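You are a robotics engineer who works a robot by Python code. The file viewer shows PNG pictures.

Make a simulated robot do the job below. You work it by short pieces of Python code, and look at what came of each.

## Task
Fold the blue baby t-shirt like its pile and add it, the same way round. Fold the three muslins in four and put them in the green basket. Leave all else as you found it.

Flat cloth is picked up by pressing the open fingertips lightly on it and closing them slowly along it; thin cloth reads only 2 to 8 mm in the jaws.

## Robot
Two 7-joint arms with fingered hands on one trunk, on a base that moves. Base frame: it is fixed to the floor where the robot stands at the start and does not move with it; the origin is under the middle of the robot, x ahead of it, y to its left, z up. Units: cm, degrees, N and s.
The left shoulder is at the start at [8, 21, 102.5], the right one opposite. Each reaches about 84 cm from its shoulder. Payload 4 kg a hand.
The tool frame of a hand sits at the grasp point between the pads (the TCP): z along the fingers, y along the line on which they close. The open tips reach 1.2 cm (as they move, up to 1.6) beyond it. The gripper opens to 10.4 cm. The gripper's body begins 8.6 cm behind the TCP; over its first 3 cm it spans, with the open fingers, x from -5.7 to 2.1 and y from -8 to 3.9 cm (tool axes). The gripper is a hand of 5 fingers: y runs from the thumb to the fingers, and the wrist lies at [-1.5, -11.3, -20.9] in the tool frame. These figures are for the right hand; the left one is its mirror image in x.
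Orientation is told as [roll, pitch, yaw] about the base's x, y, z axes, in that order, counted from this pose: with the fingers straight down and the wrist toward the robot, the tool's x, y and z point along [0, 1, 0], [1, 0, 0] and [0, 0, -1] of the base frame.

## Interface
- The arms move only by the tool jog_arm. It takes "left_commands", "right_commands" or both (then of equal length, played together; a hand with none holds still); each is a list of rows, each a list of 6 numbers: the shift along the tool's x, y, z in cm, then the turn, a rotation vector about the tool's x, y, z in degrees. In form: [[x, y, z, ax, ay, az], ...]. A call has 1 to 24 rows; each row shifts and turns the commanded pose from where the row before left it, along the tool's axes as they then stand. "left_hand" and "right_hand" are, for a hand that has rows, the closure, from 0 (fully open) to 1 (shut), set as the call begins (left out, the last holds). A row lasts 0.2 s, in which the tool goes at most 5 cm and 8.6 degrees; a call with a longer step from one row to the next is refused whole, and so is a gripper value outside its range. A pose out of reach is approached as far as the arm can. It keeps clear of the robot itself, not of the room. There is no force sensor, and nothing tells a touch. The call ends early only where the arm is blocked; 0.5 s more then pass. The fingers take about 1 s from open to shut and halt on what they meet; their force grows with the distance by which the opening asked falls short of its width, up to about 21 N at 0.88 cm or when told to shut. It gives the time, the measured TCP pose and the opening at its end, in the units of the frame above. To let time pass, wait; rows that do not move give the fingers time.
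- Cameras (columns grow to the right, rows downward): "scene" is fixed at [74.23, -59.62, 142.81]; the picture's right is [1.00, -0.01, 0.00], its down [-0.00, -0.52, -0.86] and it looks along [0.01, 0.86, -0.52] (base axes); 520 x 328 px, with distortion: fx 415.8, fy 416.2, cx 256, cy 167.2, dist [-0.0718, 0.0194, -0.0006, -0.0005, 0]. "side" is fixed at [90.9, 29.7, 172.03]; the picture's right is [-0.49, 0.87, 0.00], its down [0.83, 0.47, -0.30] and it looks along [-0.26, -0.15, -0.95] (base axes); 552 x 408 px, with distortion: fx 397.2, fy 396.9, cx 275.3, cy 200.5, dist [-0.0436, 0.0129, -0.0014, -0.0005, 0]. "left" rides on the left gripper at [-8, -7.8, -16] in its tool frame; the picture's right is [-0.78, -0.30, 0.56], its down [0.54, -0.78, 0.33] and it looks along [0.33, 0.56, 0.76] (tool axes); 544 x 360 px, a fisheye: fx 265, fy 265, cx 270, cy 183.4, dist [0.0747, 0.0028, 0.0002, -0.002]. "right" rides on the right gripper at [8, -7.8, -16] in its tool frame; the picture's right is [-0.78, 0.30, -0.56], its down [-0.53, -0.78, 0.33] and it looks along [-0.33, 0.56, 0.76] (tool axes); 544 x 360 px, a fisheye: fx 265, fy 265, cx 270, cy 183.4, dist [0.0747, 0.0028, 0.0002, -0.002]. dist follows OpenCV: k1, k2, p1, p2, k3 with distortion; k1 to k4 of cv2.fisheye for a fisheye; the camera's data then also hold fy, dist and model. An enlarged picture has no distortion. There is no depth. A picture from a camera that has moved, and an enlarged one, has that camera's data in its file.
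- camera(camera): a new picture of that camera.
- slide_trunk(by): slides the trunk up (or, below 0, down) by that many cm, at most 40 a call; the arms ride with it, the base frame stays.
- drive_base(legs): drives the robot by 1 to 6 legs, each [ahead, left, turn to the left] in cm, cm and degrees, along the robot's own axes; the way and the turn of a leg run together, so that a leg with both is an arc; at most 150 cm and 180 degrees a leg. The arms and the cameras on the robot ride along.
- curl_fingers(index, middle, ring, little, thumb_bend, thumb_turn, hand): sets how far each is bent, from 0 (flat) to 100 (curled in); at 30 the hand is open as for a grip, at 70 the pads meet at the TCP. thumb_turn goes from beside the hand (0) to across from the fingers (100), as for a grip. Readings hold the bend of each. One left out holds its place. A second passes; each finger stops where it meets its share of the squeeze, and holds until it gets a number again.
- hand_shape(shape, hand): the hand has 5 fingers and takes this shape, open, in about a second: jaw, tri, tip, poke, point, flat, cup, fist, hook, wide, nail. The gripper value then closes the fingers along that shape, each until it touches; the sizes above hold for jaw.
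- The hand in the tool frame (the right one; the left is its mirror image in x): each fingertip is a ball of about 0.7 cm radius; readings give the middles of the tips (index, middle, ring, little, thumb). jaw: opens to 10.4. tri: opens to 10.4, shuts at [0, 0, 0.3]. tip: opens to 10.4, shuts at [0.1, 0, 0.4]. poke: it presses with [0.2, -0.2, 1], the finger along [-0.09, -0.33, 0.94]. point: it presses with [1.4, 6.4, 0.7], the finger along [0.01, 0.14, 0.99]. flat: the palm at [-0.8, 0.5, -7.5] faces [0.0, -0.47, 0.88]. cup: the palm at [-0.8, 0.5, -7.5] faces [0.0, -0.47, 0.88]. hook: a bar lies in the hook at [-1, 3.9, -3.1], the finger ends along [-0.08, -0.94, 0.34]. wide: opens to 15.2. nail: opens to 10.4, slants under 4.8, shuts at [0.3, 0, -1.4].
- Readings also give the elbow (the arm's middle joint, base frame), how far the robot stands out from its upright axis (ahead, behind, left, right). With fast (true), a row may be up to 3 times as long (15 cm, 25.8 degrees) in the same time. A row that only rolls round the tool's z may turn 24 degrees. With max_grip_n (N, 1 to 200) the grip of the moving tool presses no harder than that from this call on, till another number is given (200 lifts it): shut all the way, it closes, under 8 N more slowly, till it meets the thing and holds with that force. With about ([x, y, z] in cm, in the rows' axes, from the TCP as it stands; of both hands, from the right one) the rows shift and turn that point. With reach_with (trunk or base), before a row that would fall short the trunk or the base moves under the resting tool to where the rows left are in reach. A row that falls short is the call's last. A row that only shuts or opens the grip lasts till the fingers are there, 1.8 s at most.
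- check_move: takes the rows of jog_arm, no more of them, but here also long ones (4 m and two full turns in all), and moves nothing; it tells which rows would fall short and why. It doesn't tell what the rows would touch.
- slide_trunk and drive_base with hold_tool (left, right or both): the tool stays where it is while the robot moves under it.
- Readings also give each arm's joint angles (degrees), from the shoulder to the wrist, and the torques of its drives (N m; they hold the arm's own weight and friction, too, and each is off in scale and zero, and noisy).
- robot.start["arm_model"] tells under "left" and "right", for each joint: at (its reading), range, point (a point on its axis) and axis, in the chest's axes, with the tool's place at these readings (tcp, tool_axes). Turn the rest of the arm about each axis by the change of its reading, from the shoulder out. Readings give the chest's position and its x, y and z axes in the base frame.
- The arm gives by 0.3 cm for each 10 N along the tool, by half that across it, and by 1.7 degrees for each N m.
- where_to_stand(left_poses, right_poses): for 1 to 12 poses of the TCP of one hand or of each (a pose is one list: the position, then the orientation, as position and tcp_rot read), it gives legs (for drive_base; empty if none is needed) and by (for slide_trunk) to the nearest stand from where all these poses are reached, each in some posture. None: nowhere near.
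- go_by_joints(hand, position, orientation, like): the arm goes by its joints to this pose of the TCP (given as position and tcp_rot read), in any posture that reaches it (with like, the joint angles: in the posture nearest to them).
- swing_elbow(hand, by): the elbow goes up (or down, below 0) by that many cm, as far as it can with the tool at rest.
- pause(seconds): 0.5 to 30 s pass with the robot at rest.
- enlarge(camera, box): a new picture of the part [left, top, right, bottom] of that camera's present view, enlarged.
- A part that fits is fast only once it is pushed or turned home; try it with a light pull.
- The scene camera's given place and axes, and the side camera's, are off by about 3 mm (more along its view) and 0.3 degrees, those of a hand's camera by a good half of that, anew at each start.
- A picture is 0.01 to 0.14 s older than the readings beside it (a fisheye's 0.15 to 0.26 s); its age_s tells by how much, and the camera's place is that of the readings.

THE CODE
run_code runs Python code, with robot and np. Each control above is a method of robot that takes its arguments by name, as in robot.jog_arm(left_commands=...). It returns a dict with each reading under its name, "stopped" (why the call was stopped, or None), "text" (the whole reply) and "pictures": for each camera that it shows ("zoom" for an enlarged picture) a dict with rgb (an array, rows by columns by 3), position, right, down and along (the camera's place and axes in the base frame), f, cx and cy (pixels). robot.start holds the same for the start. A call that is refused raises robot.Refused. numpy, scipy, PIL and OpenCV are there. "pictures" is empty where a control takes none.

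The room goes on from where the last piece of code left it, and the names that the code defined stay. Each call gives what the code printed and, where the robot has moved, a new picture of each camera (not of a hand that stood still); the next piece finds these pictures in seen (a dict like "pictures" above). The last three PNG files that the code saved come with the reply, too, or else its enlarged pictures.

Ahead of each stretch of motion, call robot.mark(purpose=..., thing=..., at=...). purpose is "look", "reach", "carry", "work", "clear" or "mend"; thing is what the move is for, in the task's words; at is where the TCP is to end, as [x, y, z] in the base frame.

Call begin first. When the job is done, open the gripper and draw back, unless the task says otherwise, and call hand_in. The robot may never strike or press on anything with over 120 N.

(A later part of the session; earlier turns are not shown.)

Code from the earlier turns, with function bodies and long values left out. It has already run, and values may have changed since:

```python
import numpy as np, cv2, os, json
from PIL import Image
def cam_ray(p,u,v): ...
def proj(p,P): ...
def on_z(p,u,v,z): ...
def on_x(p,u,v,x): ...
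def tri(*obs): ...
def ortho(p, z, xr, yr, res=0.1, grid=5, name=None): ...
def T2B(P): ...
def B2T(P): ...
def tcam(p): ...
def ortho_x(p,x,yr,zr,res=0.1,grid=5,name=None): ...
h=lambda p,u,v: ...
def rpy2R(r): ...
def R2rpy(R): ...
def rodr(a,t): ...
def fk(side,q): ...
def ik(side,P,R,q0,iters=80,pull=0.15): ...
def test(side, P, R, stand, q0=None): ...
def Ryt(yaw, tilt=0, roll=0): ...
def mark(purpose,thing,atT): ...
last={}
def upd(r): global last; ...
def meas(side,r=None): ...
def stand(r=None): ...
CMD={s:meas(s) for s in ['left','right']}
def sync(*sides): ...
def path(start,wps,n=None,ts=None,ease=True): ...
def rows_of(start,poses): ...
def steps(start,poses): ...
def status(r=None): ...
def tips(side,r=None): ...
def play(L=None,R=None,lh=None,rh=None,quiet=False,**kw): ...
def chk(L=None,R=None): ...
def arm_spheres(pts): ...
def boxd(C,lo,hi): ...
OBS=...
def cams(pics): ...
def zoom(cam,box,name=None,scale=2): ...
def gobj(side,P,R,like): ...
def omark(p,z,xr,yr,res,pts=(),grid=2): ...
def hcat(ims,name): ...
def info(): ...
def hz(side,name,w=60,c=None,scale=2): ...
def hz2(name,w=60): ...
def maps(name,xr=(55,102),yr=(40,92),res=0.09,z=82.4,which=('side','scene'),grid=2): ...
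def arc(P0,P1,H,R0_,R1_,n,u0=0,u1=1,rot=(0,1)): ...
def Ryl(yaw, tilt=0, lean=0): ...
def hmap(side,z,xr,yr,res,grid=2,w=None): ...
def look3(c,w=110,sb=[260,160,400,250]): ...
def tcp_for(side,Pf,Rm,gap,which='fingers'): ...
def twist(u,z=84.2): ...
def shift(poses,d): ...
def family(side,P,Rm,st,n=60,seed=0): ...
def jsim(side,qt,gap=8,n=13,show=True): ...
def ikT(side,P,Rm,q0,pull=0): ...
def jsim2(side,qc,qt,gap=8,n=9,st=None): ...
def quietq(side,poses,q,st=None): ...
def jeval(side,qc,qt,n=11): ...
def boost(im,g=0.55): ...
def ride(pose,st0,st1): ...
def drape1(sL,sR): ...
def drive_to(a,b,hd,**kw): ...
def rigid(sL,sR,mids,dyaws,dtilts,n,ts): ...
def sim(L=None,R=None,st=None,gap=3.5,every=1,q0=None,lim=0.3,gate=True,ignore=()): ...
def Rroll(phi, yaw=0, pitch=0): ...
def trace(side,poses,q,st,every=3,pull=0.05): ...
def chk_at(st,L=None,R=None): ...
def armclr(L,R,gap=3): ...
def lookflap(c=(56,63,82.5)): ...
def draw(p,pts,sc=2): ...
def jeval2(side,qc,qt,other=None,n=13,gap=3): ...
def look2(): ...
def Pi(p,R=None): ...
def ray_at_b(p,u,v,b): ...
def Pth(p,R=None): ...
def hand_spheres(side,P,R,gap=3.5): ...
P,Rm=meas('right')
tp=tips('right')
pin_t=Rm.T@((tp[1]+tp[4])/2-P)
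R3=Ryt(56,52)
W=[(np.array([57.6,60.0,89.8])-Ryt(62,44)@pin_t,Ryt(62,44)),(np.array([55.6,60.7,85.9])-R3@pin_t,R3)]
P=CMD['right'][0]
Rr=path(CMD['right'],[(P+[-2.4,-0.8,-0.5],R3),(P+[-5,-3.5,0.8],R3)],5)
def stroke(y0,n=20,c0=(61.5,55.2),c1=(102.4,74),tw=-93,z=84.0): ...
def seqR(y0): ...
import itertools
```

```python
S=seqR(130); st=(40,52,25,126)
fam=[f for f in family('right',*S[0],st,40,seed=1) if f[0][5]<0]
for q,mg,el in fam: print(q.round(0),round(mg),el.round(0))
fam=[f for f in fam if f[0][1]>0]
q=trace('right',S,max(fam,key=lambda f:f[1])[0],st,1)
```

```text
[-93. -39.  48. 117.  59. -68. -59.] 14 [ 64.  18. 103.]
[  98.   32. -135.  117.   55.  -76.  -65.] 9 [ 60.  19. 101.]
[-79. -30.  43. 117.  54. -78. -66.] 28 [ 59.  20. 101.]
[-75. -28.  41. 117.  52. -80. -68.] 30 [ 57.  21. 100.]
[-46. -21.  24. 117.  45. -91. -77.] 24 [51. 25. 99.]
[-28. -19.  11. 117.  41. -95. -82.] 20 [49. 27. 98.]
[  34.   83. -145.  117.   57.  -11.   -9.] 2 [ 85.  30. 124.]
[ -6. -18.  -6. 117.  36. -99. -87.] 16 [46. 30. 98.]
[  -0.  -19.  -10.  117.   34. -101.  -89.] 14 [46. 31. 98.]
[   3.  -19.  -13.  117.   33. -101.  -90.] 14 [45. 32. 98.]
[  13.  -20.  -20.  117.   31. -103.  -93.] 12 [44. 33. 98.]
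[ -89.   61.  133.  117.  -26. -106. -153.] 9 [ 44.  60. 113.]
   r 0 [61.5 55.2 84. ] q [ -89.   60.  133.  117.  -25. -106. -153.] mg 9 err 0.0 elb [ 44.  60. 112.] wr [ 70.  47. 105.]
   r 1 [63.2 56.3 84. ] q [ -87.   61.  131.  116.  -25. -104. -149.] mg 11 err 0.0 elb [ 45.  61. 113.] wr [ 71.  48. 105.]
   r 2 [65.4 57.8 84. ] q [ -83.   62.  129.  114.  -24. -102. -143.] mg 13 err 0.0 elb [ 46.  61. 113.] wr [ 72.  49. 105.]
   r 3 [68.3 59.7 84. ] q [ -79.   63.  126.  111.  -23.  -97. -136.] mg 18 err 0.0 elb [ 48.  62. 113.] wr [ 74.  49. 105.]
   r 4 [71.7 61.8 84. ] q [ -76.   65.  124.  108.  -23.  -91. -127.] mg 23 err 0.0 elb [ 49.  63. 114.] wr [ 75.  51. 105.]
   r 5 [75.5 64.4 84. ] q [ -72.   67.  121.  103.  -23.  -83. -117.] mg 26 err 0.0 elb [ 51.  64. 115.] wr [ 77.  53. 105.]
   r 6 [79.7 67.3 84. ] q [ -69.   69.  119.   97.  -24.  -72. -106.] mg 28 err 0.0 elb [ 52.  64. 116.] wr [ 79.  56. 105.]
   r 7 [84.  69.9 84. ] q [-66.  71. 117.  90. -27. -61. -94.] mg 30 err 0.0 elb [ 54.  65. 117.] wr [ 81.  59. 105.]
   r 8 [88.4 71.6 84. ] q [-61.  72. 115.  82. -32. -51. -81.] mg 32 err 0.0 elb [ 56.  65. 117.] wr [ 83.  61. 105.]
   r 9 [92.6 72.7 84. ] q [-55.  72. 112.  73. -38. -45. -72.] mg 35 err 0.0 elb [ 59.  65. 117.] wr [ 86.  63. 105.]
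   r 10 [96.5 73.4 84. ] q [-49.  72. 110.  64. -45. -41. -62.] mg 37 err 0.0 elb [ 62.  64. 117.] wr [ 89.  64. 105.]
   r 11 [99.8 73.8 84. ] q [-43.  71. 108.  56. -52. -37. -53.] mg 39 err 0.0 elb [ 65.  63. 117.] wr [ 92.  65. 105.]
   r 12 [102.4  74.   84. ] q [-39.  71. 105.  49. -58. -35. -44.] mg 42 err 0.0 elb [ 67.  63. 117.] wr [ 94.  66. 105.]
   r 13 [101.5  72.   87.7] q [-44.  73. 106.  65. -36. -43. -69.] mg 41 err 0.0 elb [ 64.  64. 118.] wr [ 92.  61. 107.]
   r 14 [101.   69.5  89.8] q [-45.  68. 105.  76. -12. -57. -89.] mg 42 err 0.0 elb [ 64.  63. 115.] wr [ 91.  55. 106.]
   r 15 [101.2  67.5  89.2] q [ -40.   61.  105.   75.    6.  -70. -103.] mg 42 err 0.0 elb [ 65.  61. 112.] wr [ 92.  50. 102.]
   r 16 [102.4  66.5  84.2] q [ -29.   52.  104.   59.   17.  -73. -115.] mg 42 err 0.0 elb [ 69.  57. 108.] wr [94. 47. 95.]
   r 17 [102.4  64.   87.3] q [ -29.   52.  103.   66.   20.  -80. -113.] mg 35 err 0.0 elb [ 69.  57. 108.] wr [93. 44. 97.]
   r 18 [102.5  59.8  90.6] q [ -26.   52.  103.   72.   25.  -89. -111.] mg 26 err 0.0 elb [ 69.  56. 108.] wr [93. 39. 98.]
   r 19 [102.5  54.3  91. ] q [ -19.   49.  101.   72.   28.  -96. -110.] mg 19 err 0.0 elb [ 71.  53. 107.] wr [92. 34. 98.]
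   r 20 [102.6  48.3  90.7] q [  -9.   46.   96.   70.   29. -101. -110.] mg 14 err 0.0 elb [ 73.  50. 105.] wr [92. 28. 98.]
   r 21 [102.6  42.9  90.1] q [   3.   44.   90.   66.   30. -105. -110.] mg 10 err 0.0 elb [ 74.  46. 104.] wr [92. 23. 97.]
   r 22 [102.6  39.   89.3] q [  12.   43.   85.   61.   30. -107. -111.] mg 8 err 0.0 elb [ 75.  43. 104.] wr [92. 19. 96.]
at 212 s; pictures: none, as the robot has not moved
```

```python
def seqR(y0):
    A=stroke(y0,12,c1=(102.4,73)); A=[(np.array([61.5,55.2,84.]),Ryt(y0,0))]+A
    B=path(A[-1],[((101,67,90),Ryt(55,25)),((102.4,65.5,84.2),Ryt(64,35))],4)
    C=path(B[-1],[((102.5,58,91),Ryt(62,45)),((102.6,39,89.3),Ryt(58,45))],6)
    return A+B+C
for y0 in (120,132):
  S=seqR(y0)
  for st in itertools.product((29,33),(50,),(25,38),(116,122)):
    for q0 in ([-20,5,5,115,35,-100,-85],[40,20,-60,110,50,-90,-70],[60,40,-90,110,55,-70,-60]):
        q=test('right',*S[0],st,np.array(q0,float))
        if q[1]+q[2]>0.3: continue
        Q,m,e=quietq('right',S,q[0],st)
        if e<0.3: print(y0,st,'mg',round(m),Q[0].round(0),Q[12].round(0),Q[16].round(0),Q[-1].round(0),'minq6',np.abs(Q[:,5]).min().round())
```

```text
120 (29, 50, 25, 116) mg 0 [  30.   11.  -36.  115.   49. -115.  -65.] [ -5.  73. -29.  15.  19. -49.  14.] [ 19.  48. -19.  40.  82. -47. -77.] [ 48.  44. -10.  48.  88. -73. -86.] minq6 47.0
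120 (29, 50, 25, 116) mg 13 [ 65.  46. -92. 115.  76. -81. -48.] [ -3.  75. -57.  15.  44. -48.  18.] [ 27.  52. -44.  40. 102. -40. -78.] [ 58.  47. -35.  48. 106. -66. -87.] minq6 36.0
120 (29, 50, 25, 116) mg 13 [ 64.  52. -95. 115.  80. -75. -46.] [ -2.  75. -61.  15.  48. -47.  18.] [ 27.  52. -46.  40. 105. -39. -78.] [ 58.  48. -37.  48. 108. -65. -87.] minq6 34.0
120 (29, 50, 38, 116) mg 20 [  87.   64. -108.  124.   85.  -63.  -47.] [ 27.  70. -72.  43.  45. -55.  31.] [ 55.  49. -61.  55. 108. -37. -73.] [ 83.  47. -46.  54. 113. -67. -87.] minq6 31.0
120 (29, 50, 38, 122) mg 8 [ -32.  -10.   43.  117.   46. -107.  -78.] [ -7.  58.  42.  36. -31. -50.  -7.] [  9.  44.  52.  43.  41. -66. -96.] [  43.   46.   51.   43.   46.  -94. -102.] minq6 50.0
120 (29, 50, 38, 122) mg 2 [  37.   -7.  -19.  117.   37. -113.  -86.] [ 12.  55. -20.  36.   8. -53.  13.] [ 35.  39. -14.  43.  82. -50. -86.] [ 64.  40.  -5.  43.  86. -80. -96.] minq6 49.0
120 (29, 50, 38, 122) mg 21 [  86.   65. -121.  117.   82.  -51.  -52.] [ 24.  65. -71.  36.  42. -47.  30.] [ 50.  46. -56.  44. 115. -38. -89.] [ 79.  45. -44.  43. 115. -69. -98.] minq6 25.0
120 (33, 50, 25, 116) mg 25 [ 68.  41. -97. 122.  70. -83. -43.] [  4.  68. -56.  36.  34. -56.  29.] [ 34.  46. -53.  55.  97. -36. -68.] [ 66.  41. -42.  61. 105. -65. -82.] minq6 36.0
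120 (33, 50, 25, 116) mg 25 [  66.   50. -101.  122.   74.  -74.  -40.] [  5.  69. -61.  36.  37. -56.  30.] [ 36.  48. -57.  55. 101. -34. -68.] [ 68.  42. -45.  61. 108. -63. -83.] minq6 34.0
120 (33, 50, 25, 122) mg 10 [ -26.   -5.   18.  116.   40. -105.  -74.] [-16.  59.  19.  28. -21. -49.   7.] [ -1.  40.  27.  44.  57. -56. -89.] [ 29.  37.  33.  51.  63. -86. -95.] minq6 49.0
120 (33, 50, 25, 122) mg 7 [  35.   -6.  -39.  116.   35. -108.  -79.] [ -3.  61. -33.  28.  16. -50.  21.] [ 23.  40. -29.  44.  92. -42. -84.] [ 55.  36. -21.  51.  95. -71. -92.] minq6 40.0
120 (33, 50, 25, 122) mg 26 [  72.   45. -112.  116.   68.  -68.  -49.] [  1.  64. -56.  28.  32. -48.  28.] [ 30.  44. -50.  44. 109. -36. -86.] [ 64.  39. -41.  51. 109. -65. -94.] minq6 29.0
120 (33, 50, 38, 116) mg 4 [ -56.  -16.   60.  131.   54. -108.  -60.] [-20.  60.  56.  56. -38. -61. -14.] [ -7.  45.  67.  67.  31. -77. -88.] [  33.   45.   61.   65.   44. -105.  -91.] minq6 61.0
120 (33, 50, 38, 116) mg 14 [  85.   70. -116.  131.   79.  -54.  -38.] [ 31.  67. -74.  56.  40. -60.  39.] [ 64.  48. -74.  67. 107. -30. -66.] [ 93.  43. -55.  65. 114. -65. -84.] minq6 27.0
120 (33, 50, 38, 122) mg 16 [-40. -21.  41. 123.  50. -95. -69.] [-16.  52.  47.  50. -30. -55.  -9.] [  1.  37.  54.  57.  44. -68. -92.] [ 39.  39.  52.  56.  51. -99. -98.] minq6 55.0
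120 (33, 50, 38, 122) mg 7 [  19.  -15.   -5.  123.   37. -108.  -83.] [  7.  46.  -9.  50.  -1. -60.  12.] [ 31.  29.  -5.  57.  73. -53. -81.] [ 61.  32.   6.  56.  79. -85. -92.] minq6 53.0
120 (33, 50, 38, 122) mg 17 [  84.   67. -128.  123.   73.  -44.  -42.] [ 28.  60. -70.  50.  33. -54.  37.] [ 59.  42. -68.  57. 113. -33. -83.] [ 90.  39. -53.  56. 114. -67. -94.] minq6 21.0
132 (29, 50, 25, 116) mg 9 [ 57.  38. -80. 111.  75. -95. -60.] [ -2.  76. -52.  11.  53. -46.  -4.] [ 25.  51. -40.  40.  99. -41. -77.] [ 56.  46. -31.  48. 103. -67. -86.] minq6 38.0
132 (29, 50, 25, 116) mg 9 [ 59.  53. -92. 111.  86. -80. -57.] [ -2.  76. -62.  11.  62. -45.  -3.] [ 27.  53. -47.  40. 105. -39. -78.] [ 59.  48. -37.  48. 108. -65. -87.] minq6 34.0
132 (29, 50, 25, 116) mg 9 [ 58.  57. -94. 111.  88. -77. -57.] [ -1.  77. -65.  11.  65. -45.  -3.] [ 28.  53. -49.  40. 107. -39. -78.] [ 59.  48. -39.  48. 109. -64. -87.] minq6 32.0
132 (29, 50, 38, 116) mg 23 [  84.   56. -101.  120.   86.  -78.  -58.] [ 28.  69. -68.  42.  53. -52.  12.] [ 54.  48. -57.  55. 104. -39. -72.] [ 81.  46. -43.  54. 110. -68. -86.] minq6 34.0
132 (29, 50, 38, 116) mg 25 [  82.   62. -104.  120.   90.  -72.  -58.] [ 29.  71. -73.  42.  57. -51.  13.] [ 55.  49. -60.  55. 106. -37. -73.] [ 82.  46. -45.  54. 112. -68. -86.] minq6 32.0
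132 (29, 50, 38, 122) mg 23 [  84.   59. -114.  113.   85.  -64.  -65.] [ 25.  66. -71.  34.  55. -44.   9.] [ 49.  45. -54.  44. 113. -39. -88.] [ 78.  44. -42.  43. 113. -69. -98.] minq6 28.0
132 (33, 50, 25, 116) mg 29 [ 61.  50. -96. 118.  80. -80. -52.] [  7.  70. -63.  35.  49. -52.  12.] [ 35.  47. -56.  55. 100. -34. -68.] [ 68.  42. -45.  61. 108. -63. -82.] minq6 33.0
132 (33, 50, 25, 116) mg 29 [ 60.  54. -98. 118.  83. -76. -51.] [  7.  71. -66.  35.  51. -51.  13.] [ 36.  48. -58.  55. 102. -34. -69.] [ 69.  42. -47.  61. 109. -63. -83.] minq6 31.0
132 (33, 50, 25, 122) mg 2 [ -16.    0.    8.  111.   40. -113.  -84.] [-11.  60.  11.  26.  -3. -49. -10.] [  2.  39.  21.  44.  61. -54. -88.] [ 32.  36.  27.  51.  66. -85. -95.] minq6 49.0
132 (33, 50, 25, 122) mg 2 [  56.    0.  -64.  111.   40. -113.  -84.] [  0.  63. -42.  26.  34. -46.   4.] [ 25.  41. -36.  44.  97. -40. -84.] [ 58.  37. -28.  51.  99. -69. -93.] minq6 37.0
132 (33, 50, 25, 122) mg 24 [  66.   45. -106.  111.   74.  -74.  -60.] [  3.  65. -59.  26.  47. -44.   8.] [ 30.  44. -49.  44. 108. -36. -86.] [ 64.  39. -41.  51. 109. -65. -94.] minq6 28.0
132 (33, 50, 38, 116) mg 15 [  83.   63. -110.  127.   85.  -66.  -51.] [ 33.  68. -74.  55.  49. -55.  22.] [ 63.  47. -72.  67. 104. -32. -66.] [ 92.  42. -53.  65. 112. -66. -83.] minq6 29.0
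132 (33, 50, 38, 122) mg 12 [ -51.  -17.   51.  120.   52. -103.  -77.] [-16.  56.  57.  49. -26. -55. -30.] [ -3.  41.  66.  57.  36. -72. -96.] [  36.   42.   61.   56.   44. -101. -101.] minq6 55.0
132 (33, 50, 38, 122) mg 0 [  14.  -10.   -4.  120.   39. -115.  -89.] [  7.  46.  -3.  49.   6. -59.  -7.] [ 26.  29.   4.  57.  69. -56. -82.] [ 57.  32.  14.  56.  75. -88. -93.] minq6 56.0
132 (33, 50, 38, 122) mg 18 [  83.   62. -122.  120.   80.  -56.  -57.] [ 31.  61. -72.  49.  45. -48.  20.] [ 59.  41. -67.  57. 112. -33. -82.] [ 89.  39. -52.  56. 114. -68. -94.] minq6 22.0
at 212 s; pictures: none, as the robot has not moved
```

```python
S2=(33,50,25,116); st=stand(); Rz_=rodr([0,0,1],np.radians(st[2])); o_=np.array([st[0],st[1],st[3]])
qL=np.array(last['left_joint angles']); qR=np.array(last['right_joint angles'])
hovR=(np.array([61.5,55.2,89.5]),Ryt(132,0)); pR=ride(hovR,S2,st); print('right target now',pR[0],R2rpy(pR[1]))
for q0 in ([61,50,-96,118,80,-80,-52],[50,35,-75,115,70,-95,-60]):
    qt=ikT('right',*pR,q0); print(qt.round(0),jeval2('right',qR,qt)); 
jsim2('right',qR,qt)
for tgt,yaw in (((62,88,98),0),((62,86,98),-15),((60,84,95),-15)):
    pL=ride((np.array(tgt,float),Ryt(yaw,0)),S2,st); print('left target now',pL[0],R2rpy(pL[1]))
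    for q0 in ([0,40,0,100,0,-100,10],[-20,45,35,100,-20,-90,10],[-40,50,65,100,-40,-80,10]):
        qt=ikT('left',*pL,q0); print('  ',qt.round(0),jeval2('left',qL,qt))
```

```text
right target now [39.2 45.  99.6] [  0.    0.  109.8]
[ 55.  55. -85. 121.  88. -85. -44.] [33.5  5.2  0.6  3.8  0. ]
[  50.   37.  -71.  121.   77. -103.  -46.] [30.6  5.2  0.6  3.8  0. ]
    0.0 [49.  56.4 85.1] [ -0. -52.  56.] table 6.4 elb [ 9. 34. 98.]
    0.12 [60.7 50.1 93.6] [-14. -61.  46.] table 6.4 elb [12. 33. 97.]
    0.25 [67.4 43.5 99.6] [-12. -64.  27.] table 12.3 elb [15. 31. 96.]
    0.38 [ 70.4  39.9 102.2] [ -4. -59.  12.] table 15.1 elb [18. 29. 96.]
    0.5 [ 70.6  40.4 102.5] [ -2. -48.  12.] table 15.8 elb [22. 27. 96.]
    0.62 [ 67.4  44.2 101.7] [ -3. -36.  26.] table 15.7 elb [24. 25. 97.]
    0.75 [ 60.2  48.1 100.7] [ -5. -23.  49.] table 15.6 elb [27. 22. 98.]
    0.88 [50.  49.  99.8] [ -5. -10.  77.] table 17.1 elb [ 29.  19. 100.]
    1.0 [39.2 45.  99.6] [  0.   0. 110.] table 22.0 elb [ 30.  16. 102.]
left target now [ 52.1  75.2 108.1] [  0.    0.  -22.2]
   [  40.   39.  -27.  121.   44. -115.   -5.] [30.4  6.5  2.4 -0.6  0. ]
   [  37.   38.  -23.  121.   42. -115.   -7.] [29.8  6.5  2.4 -0.6  0. ]
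   [ -40.   74.   73.  121.  -44. -115.  -85.] [27.   6.5  2.4  1.4  0. ]
left target now [ 51.3  73.3 108.1] [  0.    0.  -37.2]
   [  40.   40.  -28.  118.   54. -115.  -14.] [29.5  6.5  2.4 -0.8  0. ]
   [  40.   40.  -27.  118.   54. -115.  -14.] [29.5  6.5  2.4 -0.8  0. ]
   [ -41.   85.   80.  118.  -54. -115. -105.] [26.3  6.5  2.4  1.5  0. ]
left target now [ 48.7  72.2 105.1] [  0.    0.  -37.2]
   [  41.   30.  -28.  124.   48. -115.  -18.] [28.1  6.5  2.4 -0.9  0. ]
   [  39.   30.  -26.  124.   47. -115.  -19.] [27.9  6.5  2.4 -0.9  0. ]
   [ -45.   79.   85.  124.  -48. -115. -107.] [27.6  6.5  2.4  1.7  0. ]
at 212 s; pictures: none, as the robot has not moved
```

```python
def fkT(side,q):
    p,r,pts,_=fk(side,q); return Rz_@p+o_,Rz_@r
qRt=ikT('right',*pR,[61,50,-96,118,80,-80,-52])
for P_,y_,t_ in [((57,50,97),45,15),((55,48,98),55,12),((52,48,98),65,8),((58,52,96),40,20)]:
    for q0 in ([30,35,-50,100,55,-70,-5],[45,45,-70,105,70,-65,-10],[20,25,-25,100,35,-75,-5]):
        qt=ikT('right',P_,Ryt(y_,t_),q0); print('R',P_,y_,t_,qt.round(0),jeval2('right',qR,qt))
for tgt,yaw,t_ in (((75,90,93),5,20),((78,88,92),10,15),((80,86,92),15,25),((76,88,90),20,20)):
    pL=ride((np.array(tgt,float),Ryt(yaw,t_)),S2,st); print('left target now',pL[0],R2rpy(pL[1]))
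    for q0 in ([0,40,0,100,0,-90,10],[-20,45,35,100,-20,-80,-10],[20,35,-15,100,25,-90,0]):
        qt=ikT('left',*pL,q0); print('  ',qt.round(0),jeval2('left',qL,qt,other=pR))
```

```text
R (57, 50, 97) 45 15 [ 40.  19. -61. 112.  30. -69. -12.] [15.2  4.3  0.6  3.8  0. ]
R (57, 50, 97) 45 15 [ 51.  35. -82. 112.  35. -61.   4.] [16.8  5.2  0.6  3.8  0. ]
R (57, 50, 97) 45 15 [ 18.  13. -34. 112.  27. -74. -20.] [15.6  3.6  0.1  3.8  0. ]
R (55, 48, 98) 55 12 [ 44.  24. -60. 113.  43. -78. -21.] [17.9  4.5  0.6  3.8  0. ]
R (55, 48, 98) 55 12 [ 55.  40. -81. 113.  51. -65.  -9.] [19.5  5.2  0.6  3.8  0. ]
R (55, 48, 98) 55 12 [ 23.  16. -33. 113.  38. -84. -29.] [18.4  3.6  0.3  3.8  0. ]
R (52, 48, 98) 65 8 [ 44.  27. -61. 114.  50. -84. -26.] [20.8  4.6  0.6  3.8  0. ]
R (52, 48, 98) 65 8 [ 54.  43. -80. 114.  59. -70. -16.] [22.5  5.2  0.6  3.8  0. ]
R (52, 48, 98) 65 8 [ 23.  18. -34. 114.  43. -93. -34.] [21.   3.7  0.4  3.8  0. ]
R (58, 52, 96) 40 20 [ 38.  13. -62. 111.  21. -60.  -9.] [13.1  4.2  0.5  3.8  0. ]
R (58, 52, 96) 40 20 [ 51.  27. -84. 111.  22. -55.   7.] [14.4  4.9  0.6  3.8  0. ]
R (58, 52, 96) 40 20 [ 15.   8. -35. 111.  20. -62. -16.] [13.6  3.7 -0.1  3.8  0. ]
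left target now [ 64.9  72.1 103.1] [  0.  -20.  -17.2]
   [  9.  23.   1. 107.  25. -79. -23.] [21.   6.5  2.4 -1.3  0. ]
   [-22.  28.  39. 107.  17. -84. -36.] [18.6  6.5  2.4 -0.1  0. ]
   [ 23.  24. -17. 107.  28. -76. -17.] [22.6  6.5  2.4 -2.   0. ]
left target now [ 66.9  69.1 102.1] [  0.  -15.  -12.2]
   [  3.  27.  -3. 103.  13. -79. -11.] [22.7  6.5  2.4 -2.6  0. ]
   [-27.  31.  35. 103.   3. -81. -26.] [19.4  6.5  2.4 -1.8  0. ]
   [ 17.  29. -21. 103.  17. -77.  -4.] [24.7  6.5  2.4 -3.4  0. ]
left target now [ 68.   66.5 102.1] [ -0.  -25.   -7.2]
   [ -2.  20.  -5. 105.   4. -63.  -2.] [20.9  6.5  2.4 -2.7  0. ]
   [-34.  23.  35. 105.   1. -64. -16.] [17.4  6.5  2.4 -1.8  0. ]
   [ 12.  21. -22. 105.   6. -63.   4.] [22.8  6.5  2.4 -2.8  0. ]
left target now [ 65.1  69.9 100.1] [ -0.  -20.   -2.2]
   [  0.  16.  -4. 109.   2. -69.  -1.] [22.1  6.5  2.4 -1.7  0. ]
   [-34.  19.  37. 109.  -1. -69. -12.] [19.1  6.5  2.4 -1.   0. ]
   [ 16.  17. -22. 109.   4. -68.   4.] [24.   6.5  2.4 -2.1  0. ]
at 212 s; pictures: none, as the robot has not moved
```

```python
Lp=path(CMD['left'],[((47,71,96),Ryt(8,38))],7)
Rr=path(CMD['right'],[(CMD['right'][0]+[0,-0.5,5],Ryt(54,52))],7)
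q=sim(Lp,Rr,gap=8)
mark('reach','blue baby t-shirt',(57,50,97))
play(Lp,Rr,rh=0.27,max_grip_n=20,quiet=True)
qR=np.array(last['right_joint angles']); qt=ikT('right',(57,50,97),Ryt(45,15),[51,35,-82,112,35,-61,4]); print(jeval2('right',qR,qt,gap=8))
gobj('right',(57,50,97),Ryt(45,15),qt); print(last['right_bend'])
```

```text
{'left margin': (17.9, 6), 'arms': (3.5, 0)} {'left': array([-46., -45.,   9., 129., 113.,  45., -98.]), 'right': array([ 21., -22., -24.,  97., -89.,  49.,  73.])}
[17.7  8.6  4.1 10.3  0. ]
t 218.5 stopped None stand [ 11.   50.9   2.8 126. ]
 left: P [46.93 71.13 96.04] rpy [  0.3 -38.    7.7] err [-0.07  0.13  0.04] 0.3 gap 0.0 q [-55. -46.  12. 129. 112.  51. -94.] elb [  3.4  90.1 106.7]
 right: P [56.98 49.95 97.1 ] rpy [ -0.2 -15.   45.2] err [-0.02 -0.05  0.1 ] 0.2 gap 7.47 q [ 52.  33. -81. 113.  34. -62.   2.] elb [ 28.7  17.  100.6]
[41.0, 41.0, 41.0, 41.0, 41.0, 99.0]
at 219 s; pictures: scene, right, left, side
```

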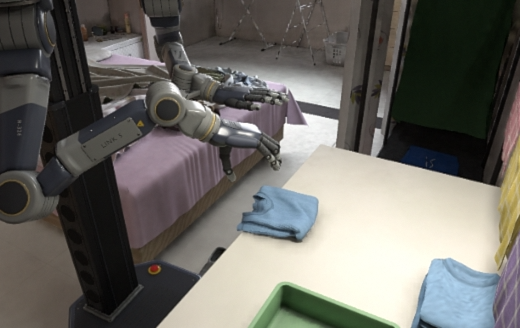

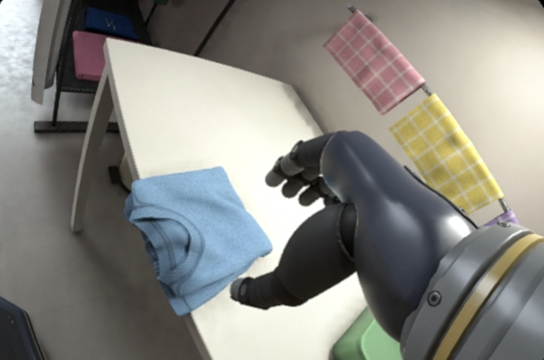

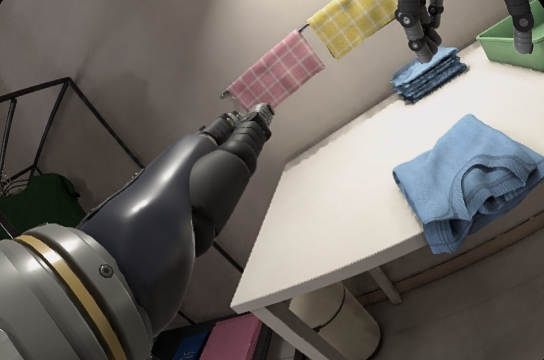

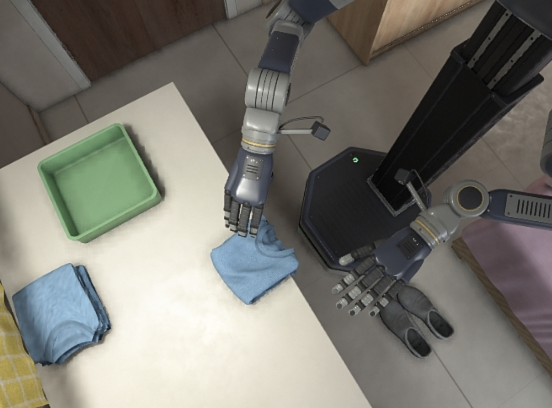

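```python
S2=(33.5,50,26,119); st=stand()
sR=ride(CMD['right'],st,S2); sL=ride(CMD['left'],st,S2); print(sR[0],sL[0])
app=path(sR,[((66,58,90),Ryt(110,3)),((61.5,55.2,87),Ryt(132,0))],8)
keep=dict(CMD); CMD['left']=sL
q=sim(None,app+seqR(132),st=S2,gap=7.5,gate=False); CMD.update(keep)
q=trace('right',app+seqR(132),np.array(last['right_joint angles']),S2,3)
chk_at(S2,None,app[3::4]+seqR(132)[1:])
```

```text
[76.2 67.3 90. ] [58.7 82.6 89. ]
{'left margin': (17.7, 18), 'right table': (0.8, 24), 'right wall': (4.6, 20), 'right rail': (6.8, 20), 'right pile': (-0.2, 29), 'right basket': (1.0, 30), 'right muslins': (-0.6, 21)} {'left': array([ -37.,  -44.,    6.,  129.,  113.,   39., -102.]), 'right': array([ 66.,  38., -38.,  59., 103., -67., -87.])}
   r 0 [74.8 65.9 90. ] q [ 55.  35. -83. 114.  41. -63.  -4.] mg 33 err 0.0 elb [64. 25. 94.] wr [ 72.  50. 108.]
   r 3 [68.3 59.8 90. ] q [ 64.  44. -89. 119.  67. -72. -27.] mg 28 err 0.0 elb [65. 20. 98.] wr [ 72.  47. 110.]
   r 6 [62.5 55.8 88. ] q [ 63.  50. -95. 120.  79. -79. -47.] mg 27 err 0.0 elb [ 67.  19. 100.] wr [ 71.  47. 109.]
   r 9 [63.2 56.3 84. ] q [  64.   47. -101.  114.   75.  -75.  -51.] mg 33 err 0.0 elb [66. 19. 99.] wr [ 71.  48. 105.]
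   r 12 [71.7 61.8 84. ] q [ 53.  46. -89. 104.  66. -68. -32.] mg 43 err 0.0 elb [68. 23. 98.] wr [ 76.  51. 105.]
   r 15 [84.  70.1 84. ] q [ 30.  51. -74.  83.  47. -61.   2.] mg 54 err 0.0 elb [ 72.  31. 100.] wr [ 81.  59. 105.]
   r 18 [96.5 72.7 84. ] q [ 16.  60. -65.  55.  43. -55.  14.] mg 53 err 0.0 elb [ 75.  37. 103.] wr [ 90.  63. 105.]
   r 21 [101.5  70.9  87.8] q [ 20.  62. -63.  55.  44. -50.  12.] mg 53 err 0.0 elb [ 76.  35. 104.] wr [ 93.  60. 107.]
   r 24 [102.4  65.5  84.2] q [ 36.  44. -56.  52. 103. -34. -75.] mg 50 err 0.0 elb [69. 29. 97.] wr [94. 46. 95.]
   r 27 [102.5  54.1  91. ] q [ 56.  38. -51.  66. 105. -46. -79.] mg 51 err 0.0 elb [64. 24. 95.] wr [93. 33. 98.]
   r 30 [102.6  39.   89.3] q [ 69.  39. -45.  59. 108. -64. -87.] mg 38 err 0.0 elb [62. 21. 95.] wr [92. 19. 96.]
every row is in reach
right fingertips at the last pose, as now bent (base frame): [[71.3, -21.4, 99.2], [71.4, -23.1, 99.2], [71.4, -24.8, 99.4], [70.6, -26.4, 100.6], [64.8, -22.6, 92.9]]
at 219 s; pictures: scene, side
```

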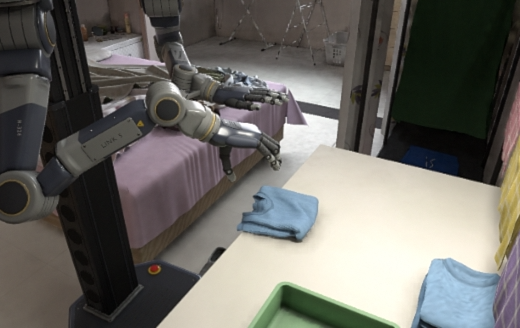

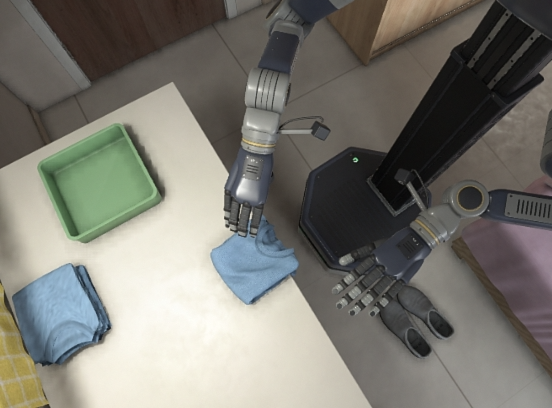

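```python
mark('reach','blue baby t-shirt',sR[0])
drive_to(*S2[:3]); upd(robot.slide_trunk(by=-6)); sync(); status()
maps('a.png',xr=(48,76),yr=(42,70),res=0.05,z=83.5)
```

```text
t 222.1 stopped None stand [ 33.4  50.   25.9 120. ]
 left: P [58.77 82.64 90.01] rpy [  0.2 -38.1  30.9] err [0. 0. 0.] 0.0 gap 0.0 q [-55. -46.  12. 129. 113.  51. -94.] elb [ 11.   83.2 100.8]
 right: P [76.   67.41 91.06] rpy [  0.  -15.   68.4] err [0. 0. 0.] 0.0 gap 7.47 q [ 52.  33. -81. 113.  34. -62.   2.] elb [63.2 26.  94.6]
at 222 s; pictures: scene, right, left, side, a.png
```

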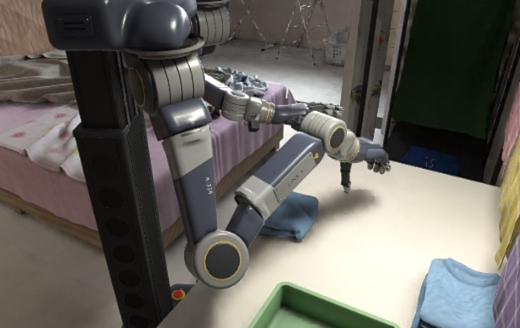

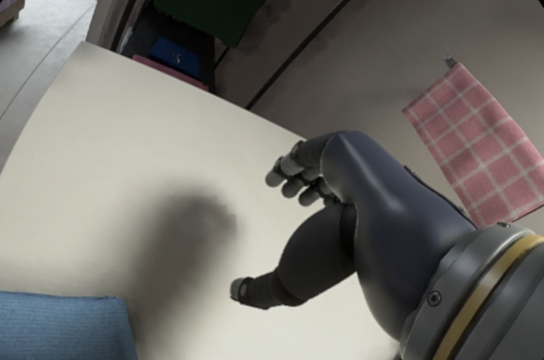

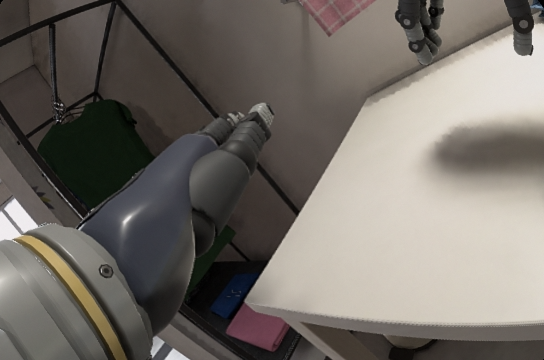

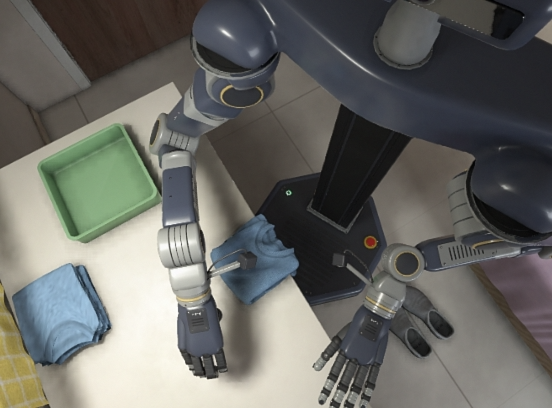

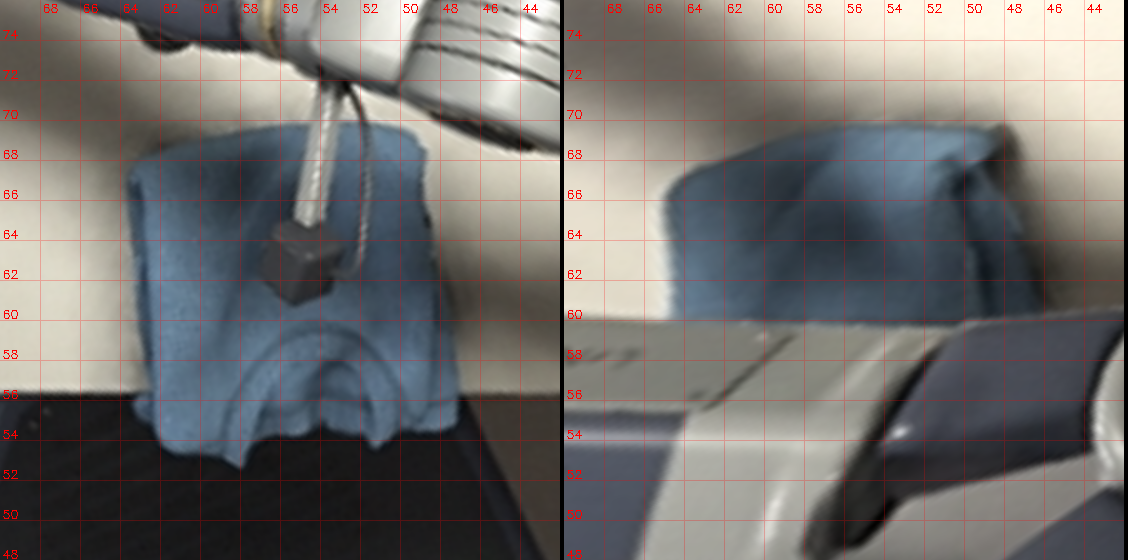

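```python
zs=zoom('side',[0,250,125,375]); ss=zoom('scene',[400,240,520,328])
hcat([omark(zs,87.3,(92,114),(32,58),0.04,[],1),omark(ss,87.3,(92,114),(32,58),0.04,[],1)],'a.png')
```

```text
at 222 s; pictures: a.png
```

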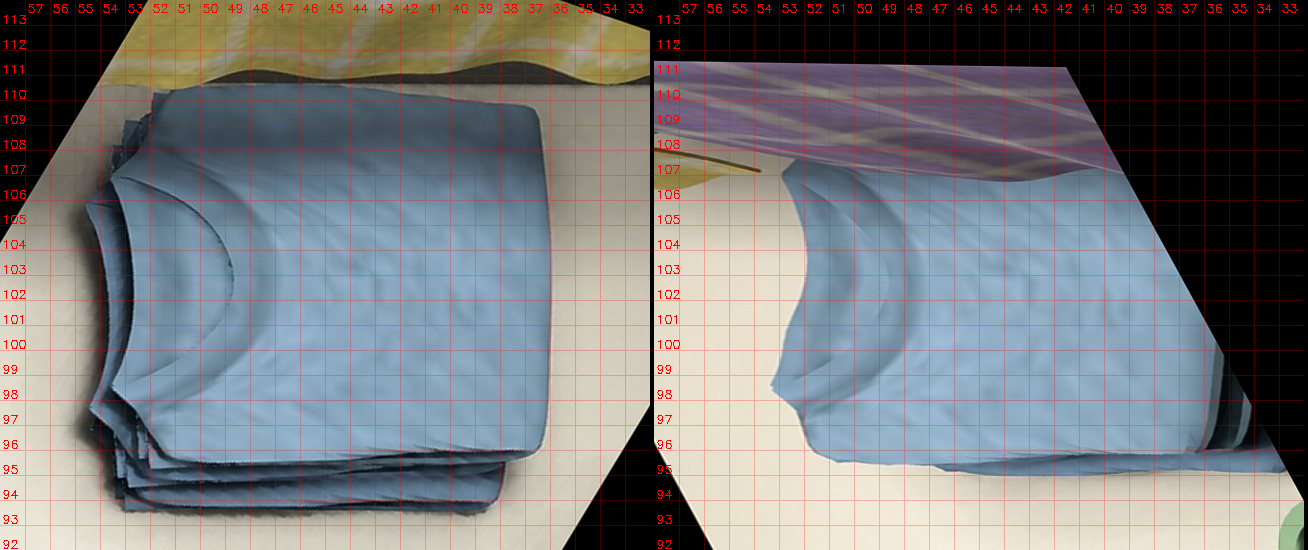

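```python
y0=134; z=84.05; c0=np.array([62.6,54.8,z])
app=path(CMD['right'],[((67.5,59.5,90),Ryt(108,4)),((62.6,54.8,87.5),Ryt(y0,0)),(c0,Ryt(y0,0))],15,ts=[0.4,0.76,1])
stk=path((c0,Ryt(y0,0)),[((69,57.5,z),Ryt(y0-12,0)),((79,66,z),Ryt(y0-48,0)),((91,72,z),Ryt(y0-84,0)),((102.3,73,z),Ryt(y0-95,0))],28,ts=[0.2,0.47,0.75,1])
print(steps(CMD['right'],app+stk)); q=sim(None,app+stk,gap=7.5)
mark('reach','blue baby t-shirt',c0); play(None,app,quiet=True); print(tips('right').round(2))
mark('carry','blue baby t-shirt',stk[-1][0]); play(None,stk[:11]); info()
maps('a.png',xr=(56,90),yr=(44,78),res=0.06,z=83.5); hz('right','b.png',130)
```

```text
(np.float64(2.33), np.float64(8.32))
{'left margin': (17.8, 42), 'right table': (4.1, 14), 'right wall': (4.7, 42), 'right rail': (6.8, 42), 'right basket': (4.9, 0), 'right muslins': (0.7, 42)} {'left': array([ -37.,  -44.,    6.,  129.,  113.,   39., -102.]), 'right': array([  7.,  66., -62.,  34.,  46., -48.,  12.])}
[[59.1 57.7 83.8]
 [60.4 58.9 83.9]
 [61.6 60.  84. ]
 [62.6 61.3 85.6]
 [65.8 51.5 83.8]]
t 228.1 stopped None stand [ 33.3  50.   25.9 120.1]
 left: P [58.54 82.65 89.85] rpy [  0.3 -38.1  30.9] err [-0.23  0.01 -0.16] 0.1 gap 0.0 q [-55. -46.  12. 129. 113.  51. -94.] elb [ 10.8  83.6 100.7]
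 right: P [75.02 62.42 84.14] rpy [ -0.1   0.2 100.2] err [ 0.13 -0.14  0.09] 0.2 gap 7.99 q [ 50.  46. -85.  98.  67. -68. -35.] elb [68.4 23.8 99.2]
left tips [[64.31 84.81 97.67] [64.21 87.33 97.84] [62.16 88.53 97.66] [61.95 80.08 97.02]] bend [0.0, 0.0, 0.0, 0.0, 70.0, 0.0] tq [0.59, -3.58, 2.28, 6.75, -1.15, 0.01, 0.1]
right tips [[73.62 66.78 83.7 ] [75.37 66.98 83.67] [77.01 67.35 83.93] [75.84 57.91 83.77]] bend [41.0, 41.0, 41.0, 41.0, 38.0, 99.0] tq [-0.68, 6.19, 2.81, 3.45, -0.04, 0.73, 0.04]
at 229 s; pictures: scene, right, side, a.png, b.png
```

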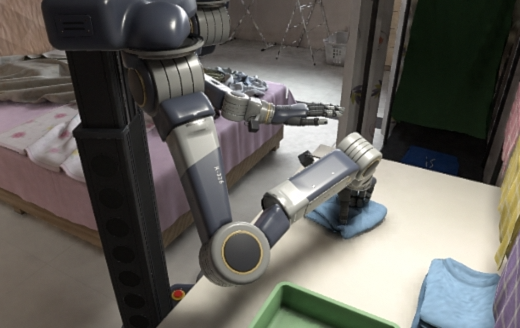

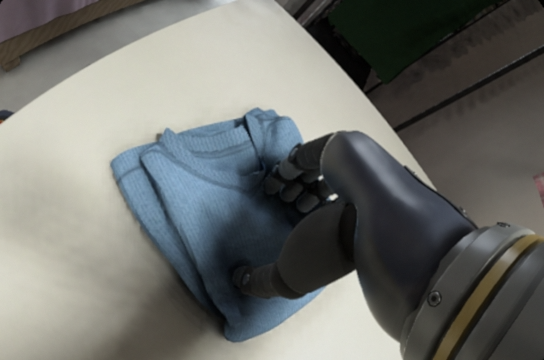

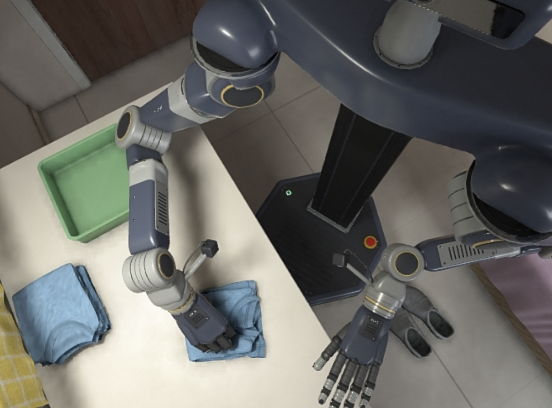

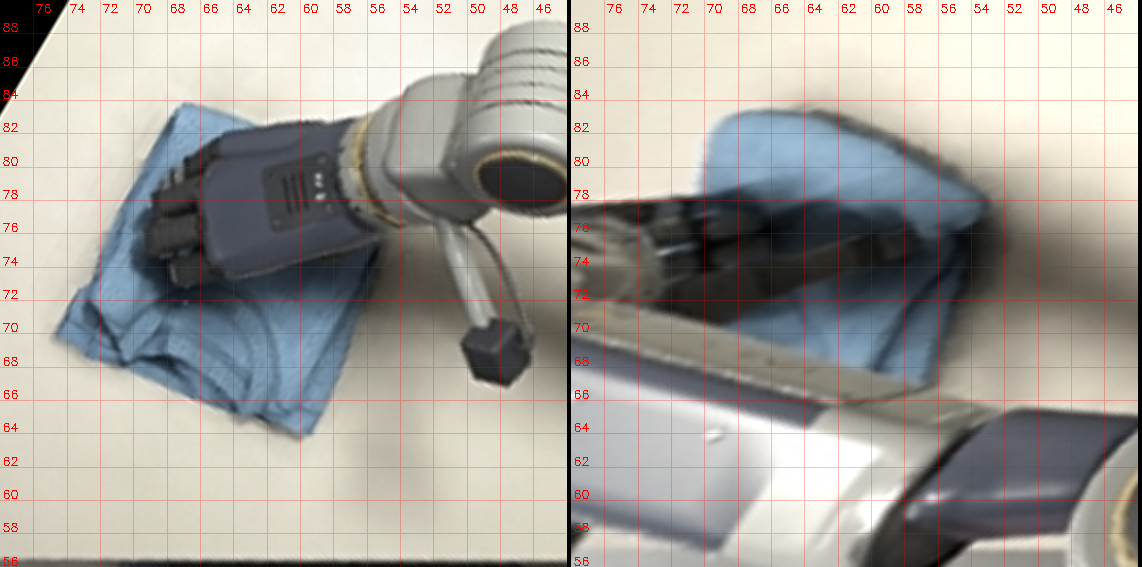

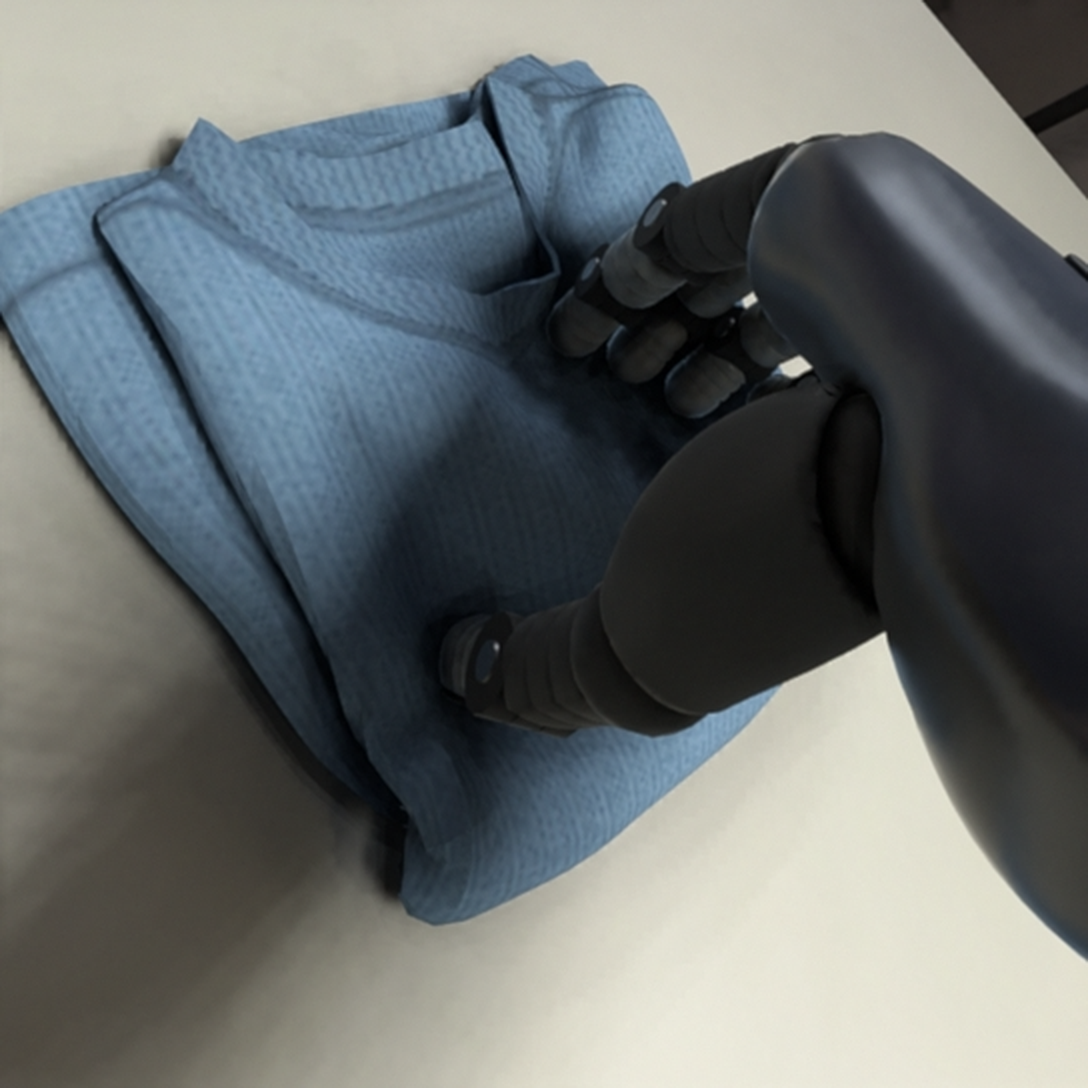

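```python
stk2=path(CMD['right'],[((81,67.5,z),Ryt(y0-56,0)),((91,72,z),Ryt(y0-86,0)),((102.3,73,z),Ryt(y0-96.5,0))],17,ts=[0.27,0.62,1])
print(steps(CMD['right'],stk2)); q=sim(None,stk2,gap=7.5)
play(None,stk2); info()
ss=zoom('scene',[380,170,520,270],'a.png'); pr=hz('right','b.png',130)
pl=hz('left',None,60,c=np.array([102,73,83])); Image.fromarray(omark(tcam(robot.camera(camera='right')['pictures']['right']),83.3,(90,114),(60,88),0.04,tips('right'),1)).save('c.png')
```

```text
(np.float64(2.44), np.float64(6.48))
{'left margin': (18.0, 0), 'right table': (4.1, 0), 'right wall': (4.7, 16), 'right rail': (7.0, 16), 'right basket': (4.9, 2), 'right muslins': (0.8, 16)} {'left': array([ -40.,  -44.,    7.,  129.,  113.,   40., -101.]), 'right': array([  7.,  65., -59.,  34.,  43., -48.,  14.])}
t 233.2 stopped None stand [ 33.4  50.1  25.9 120.2]
 left: P [58.53 82.69 89.85] rpy [  0.3 -38.1  30.9] err [-0.24  0.05 -0.16] 0.1 gap 0.0 q [-55. -46.  12. 129. 112.  51. -94.] elb [ 10.8  83.1 100.8]
 right: P [102.36  72.98  84.05] rpy [ 0.1  0.2 37.5] err [ 0.06 -0.02  0.  ] 0.2 gap 5.95 q [  8.  64. -59.  36.  42. -50.  15.] elb [ 75.2  40.8 106.2]
left tips [[64.29 84.85 97.67] [64.2  87.37 97.84] [62.15 88.57 97.66] [61.94 80.12 97.02]] bend [0.0, 0.0, 0.0, 0.0, 70.0, 0.0] tq [0.39, -3.16, 2.33, 6.53, -1.09, 0.03, 0.04]
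right tips [[104.74  75.58  83.66] [105.78  74.22  83.67] [106.36  72.65  83.9 ] [ 99.24  70.5   83.78]] bend [48.0, 48.0, 53.0, 52.0, 46.0, 99.0] tq [0.12, 13.06, 1.89, 3.2, -0.41, 0.75, 0.09]
at 234 s; pictures: scene, right, side, a.png, b.png, c.png
```

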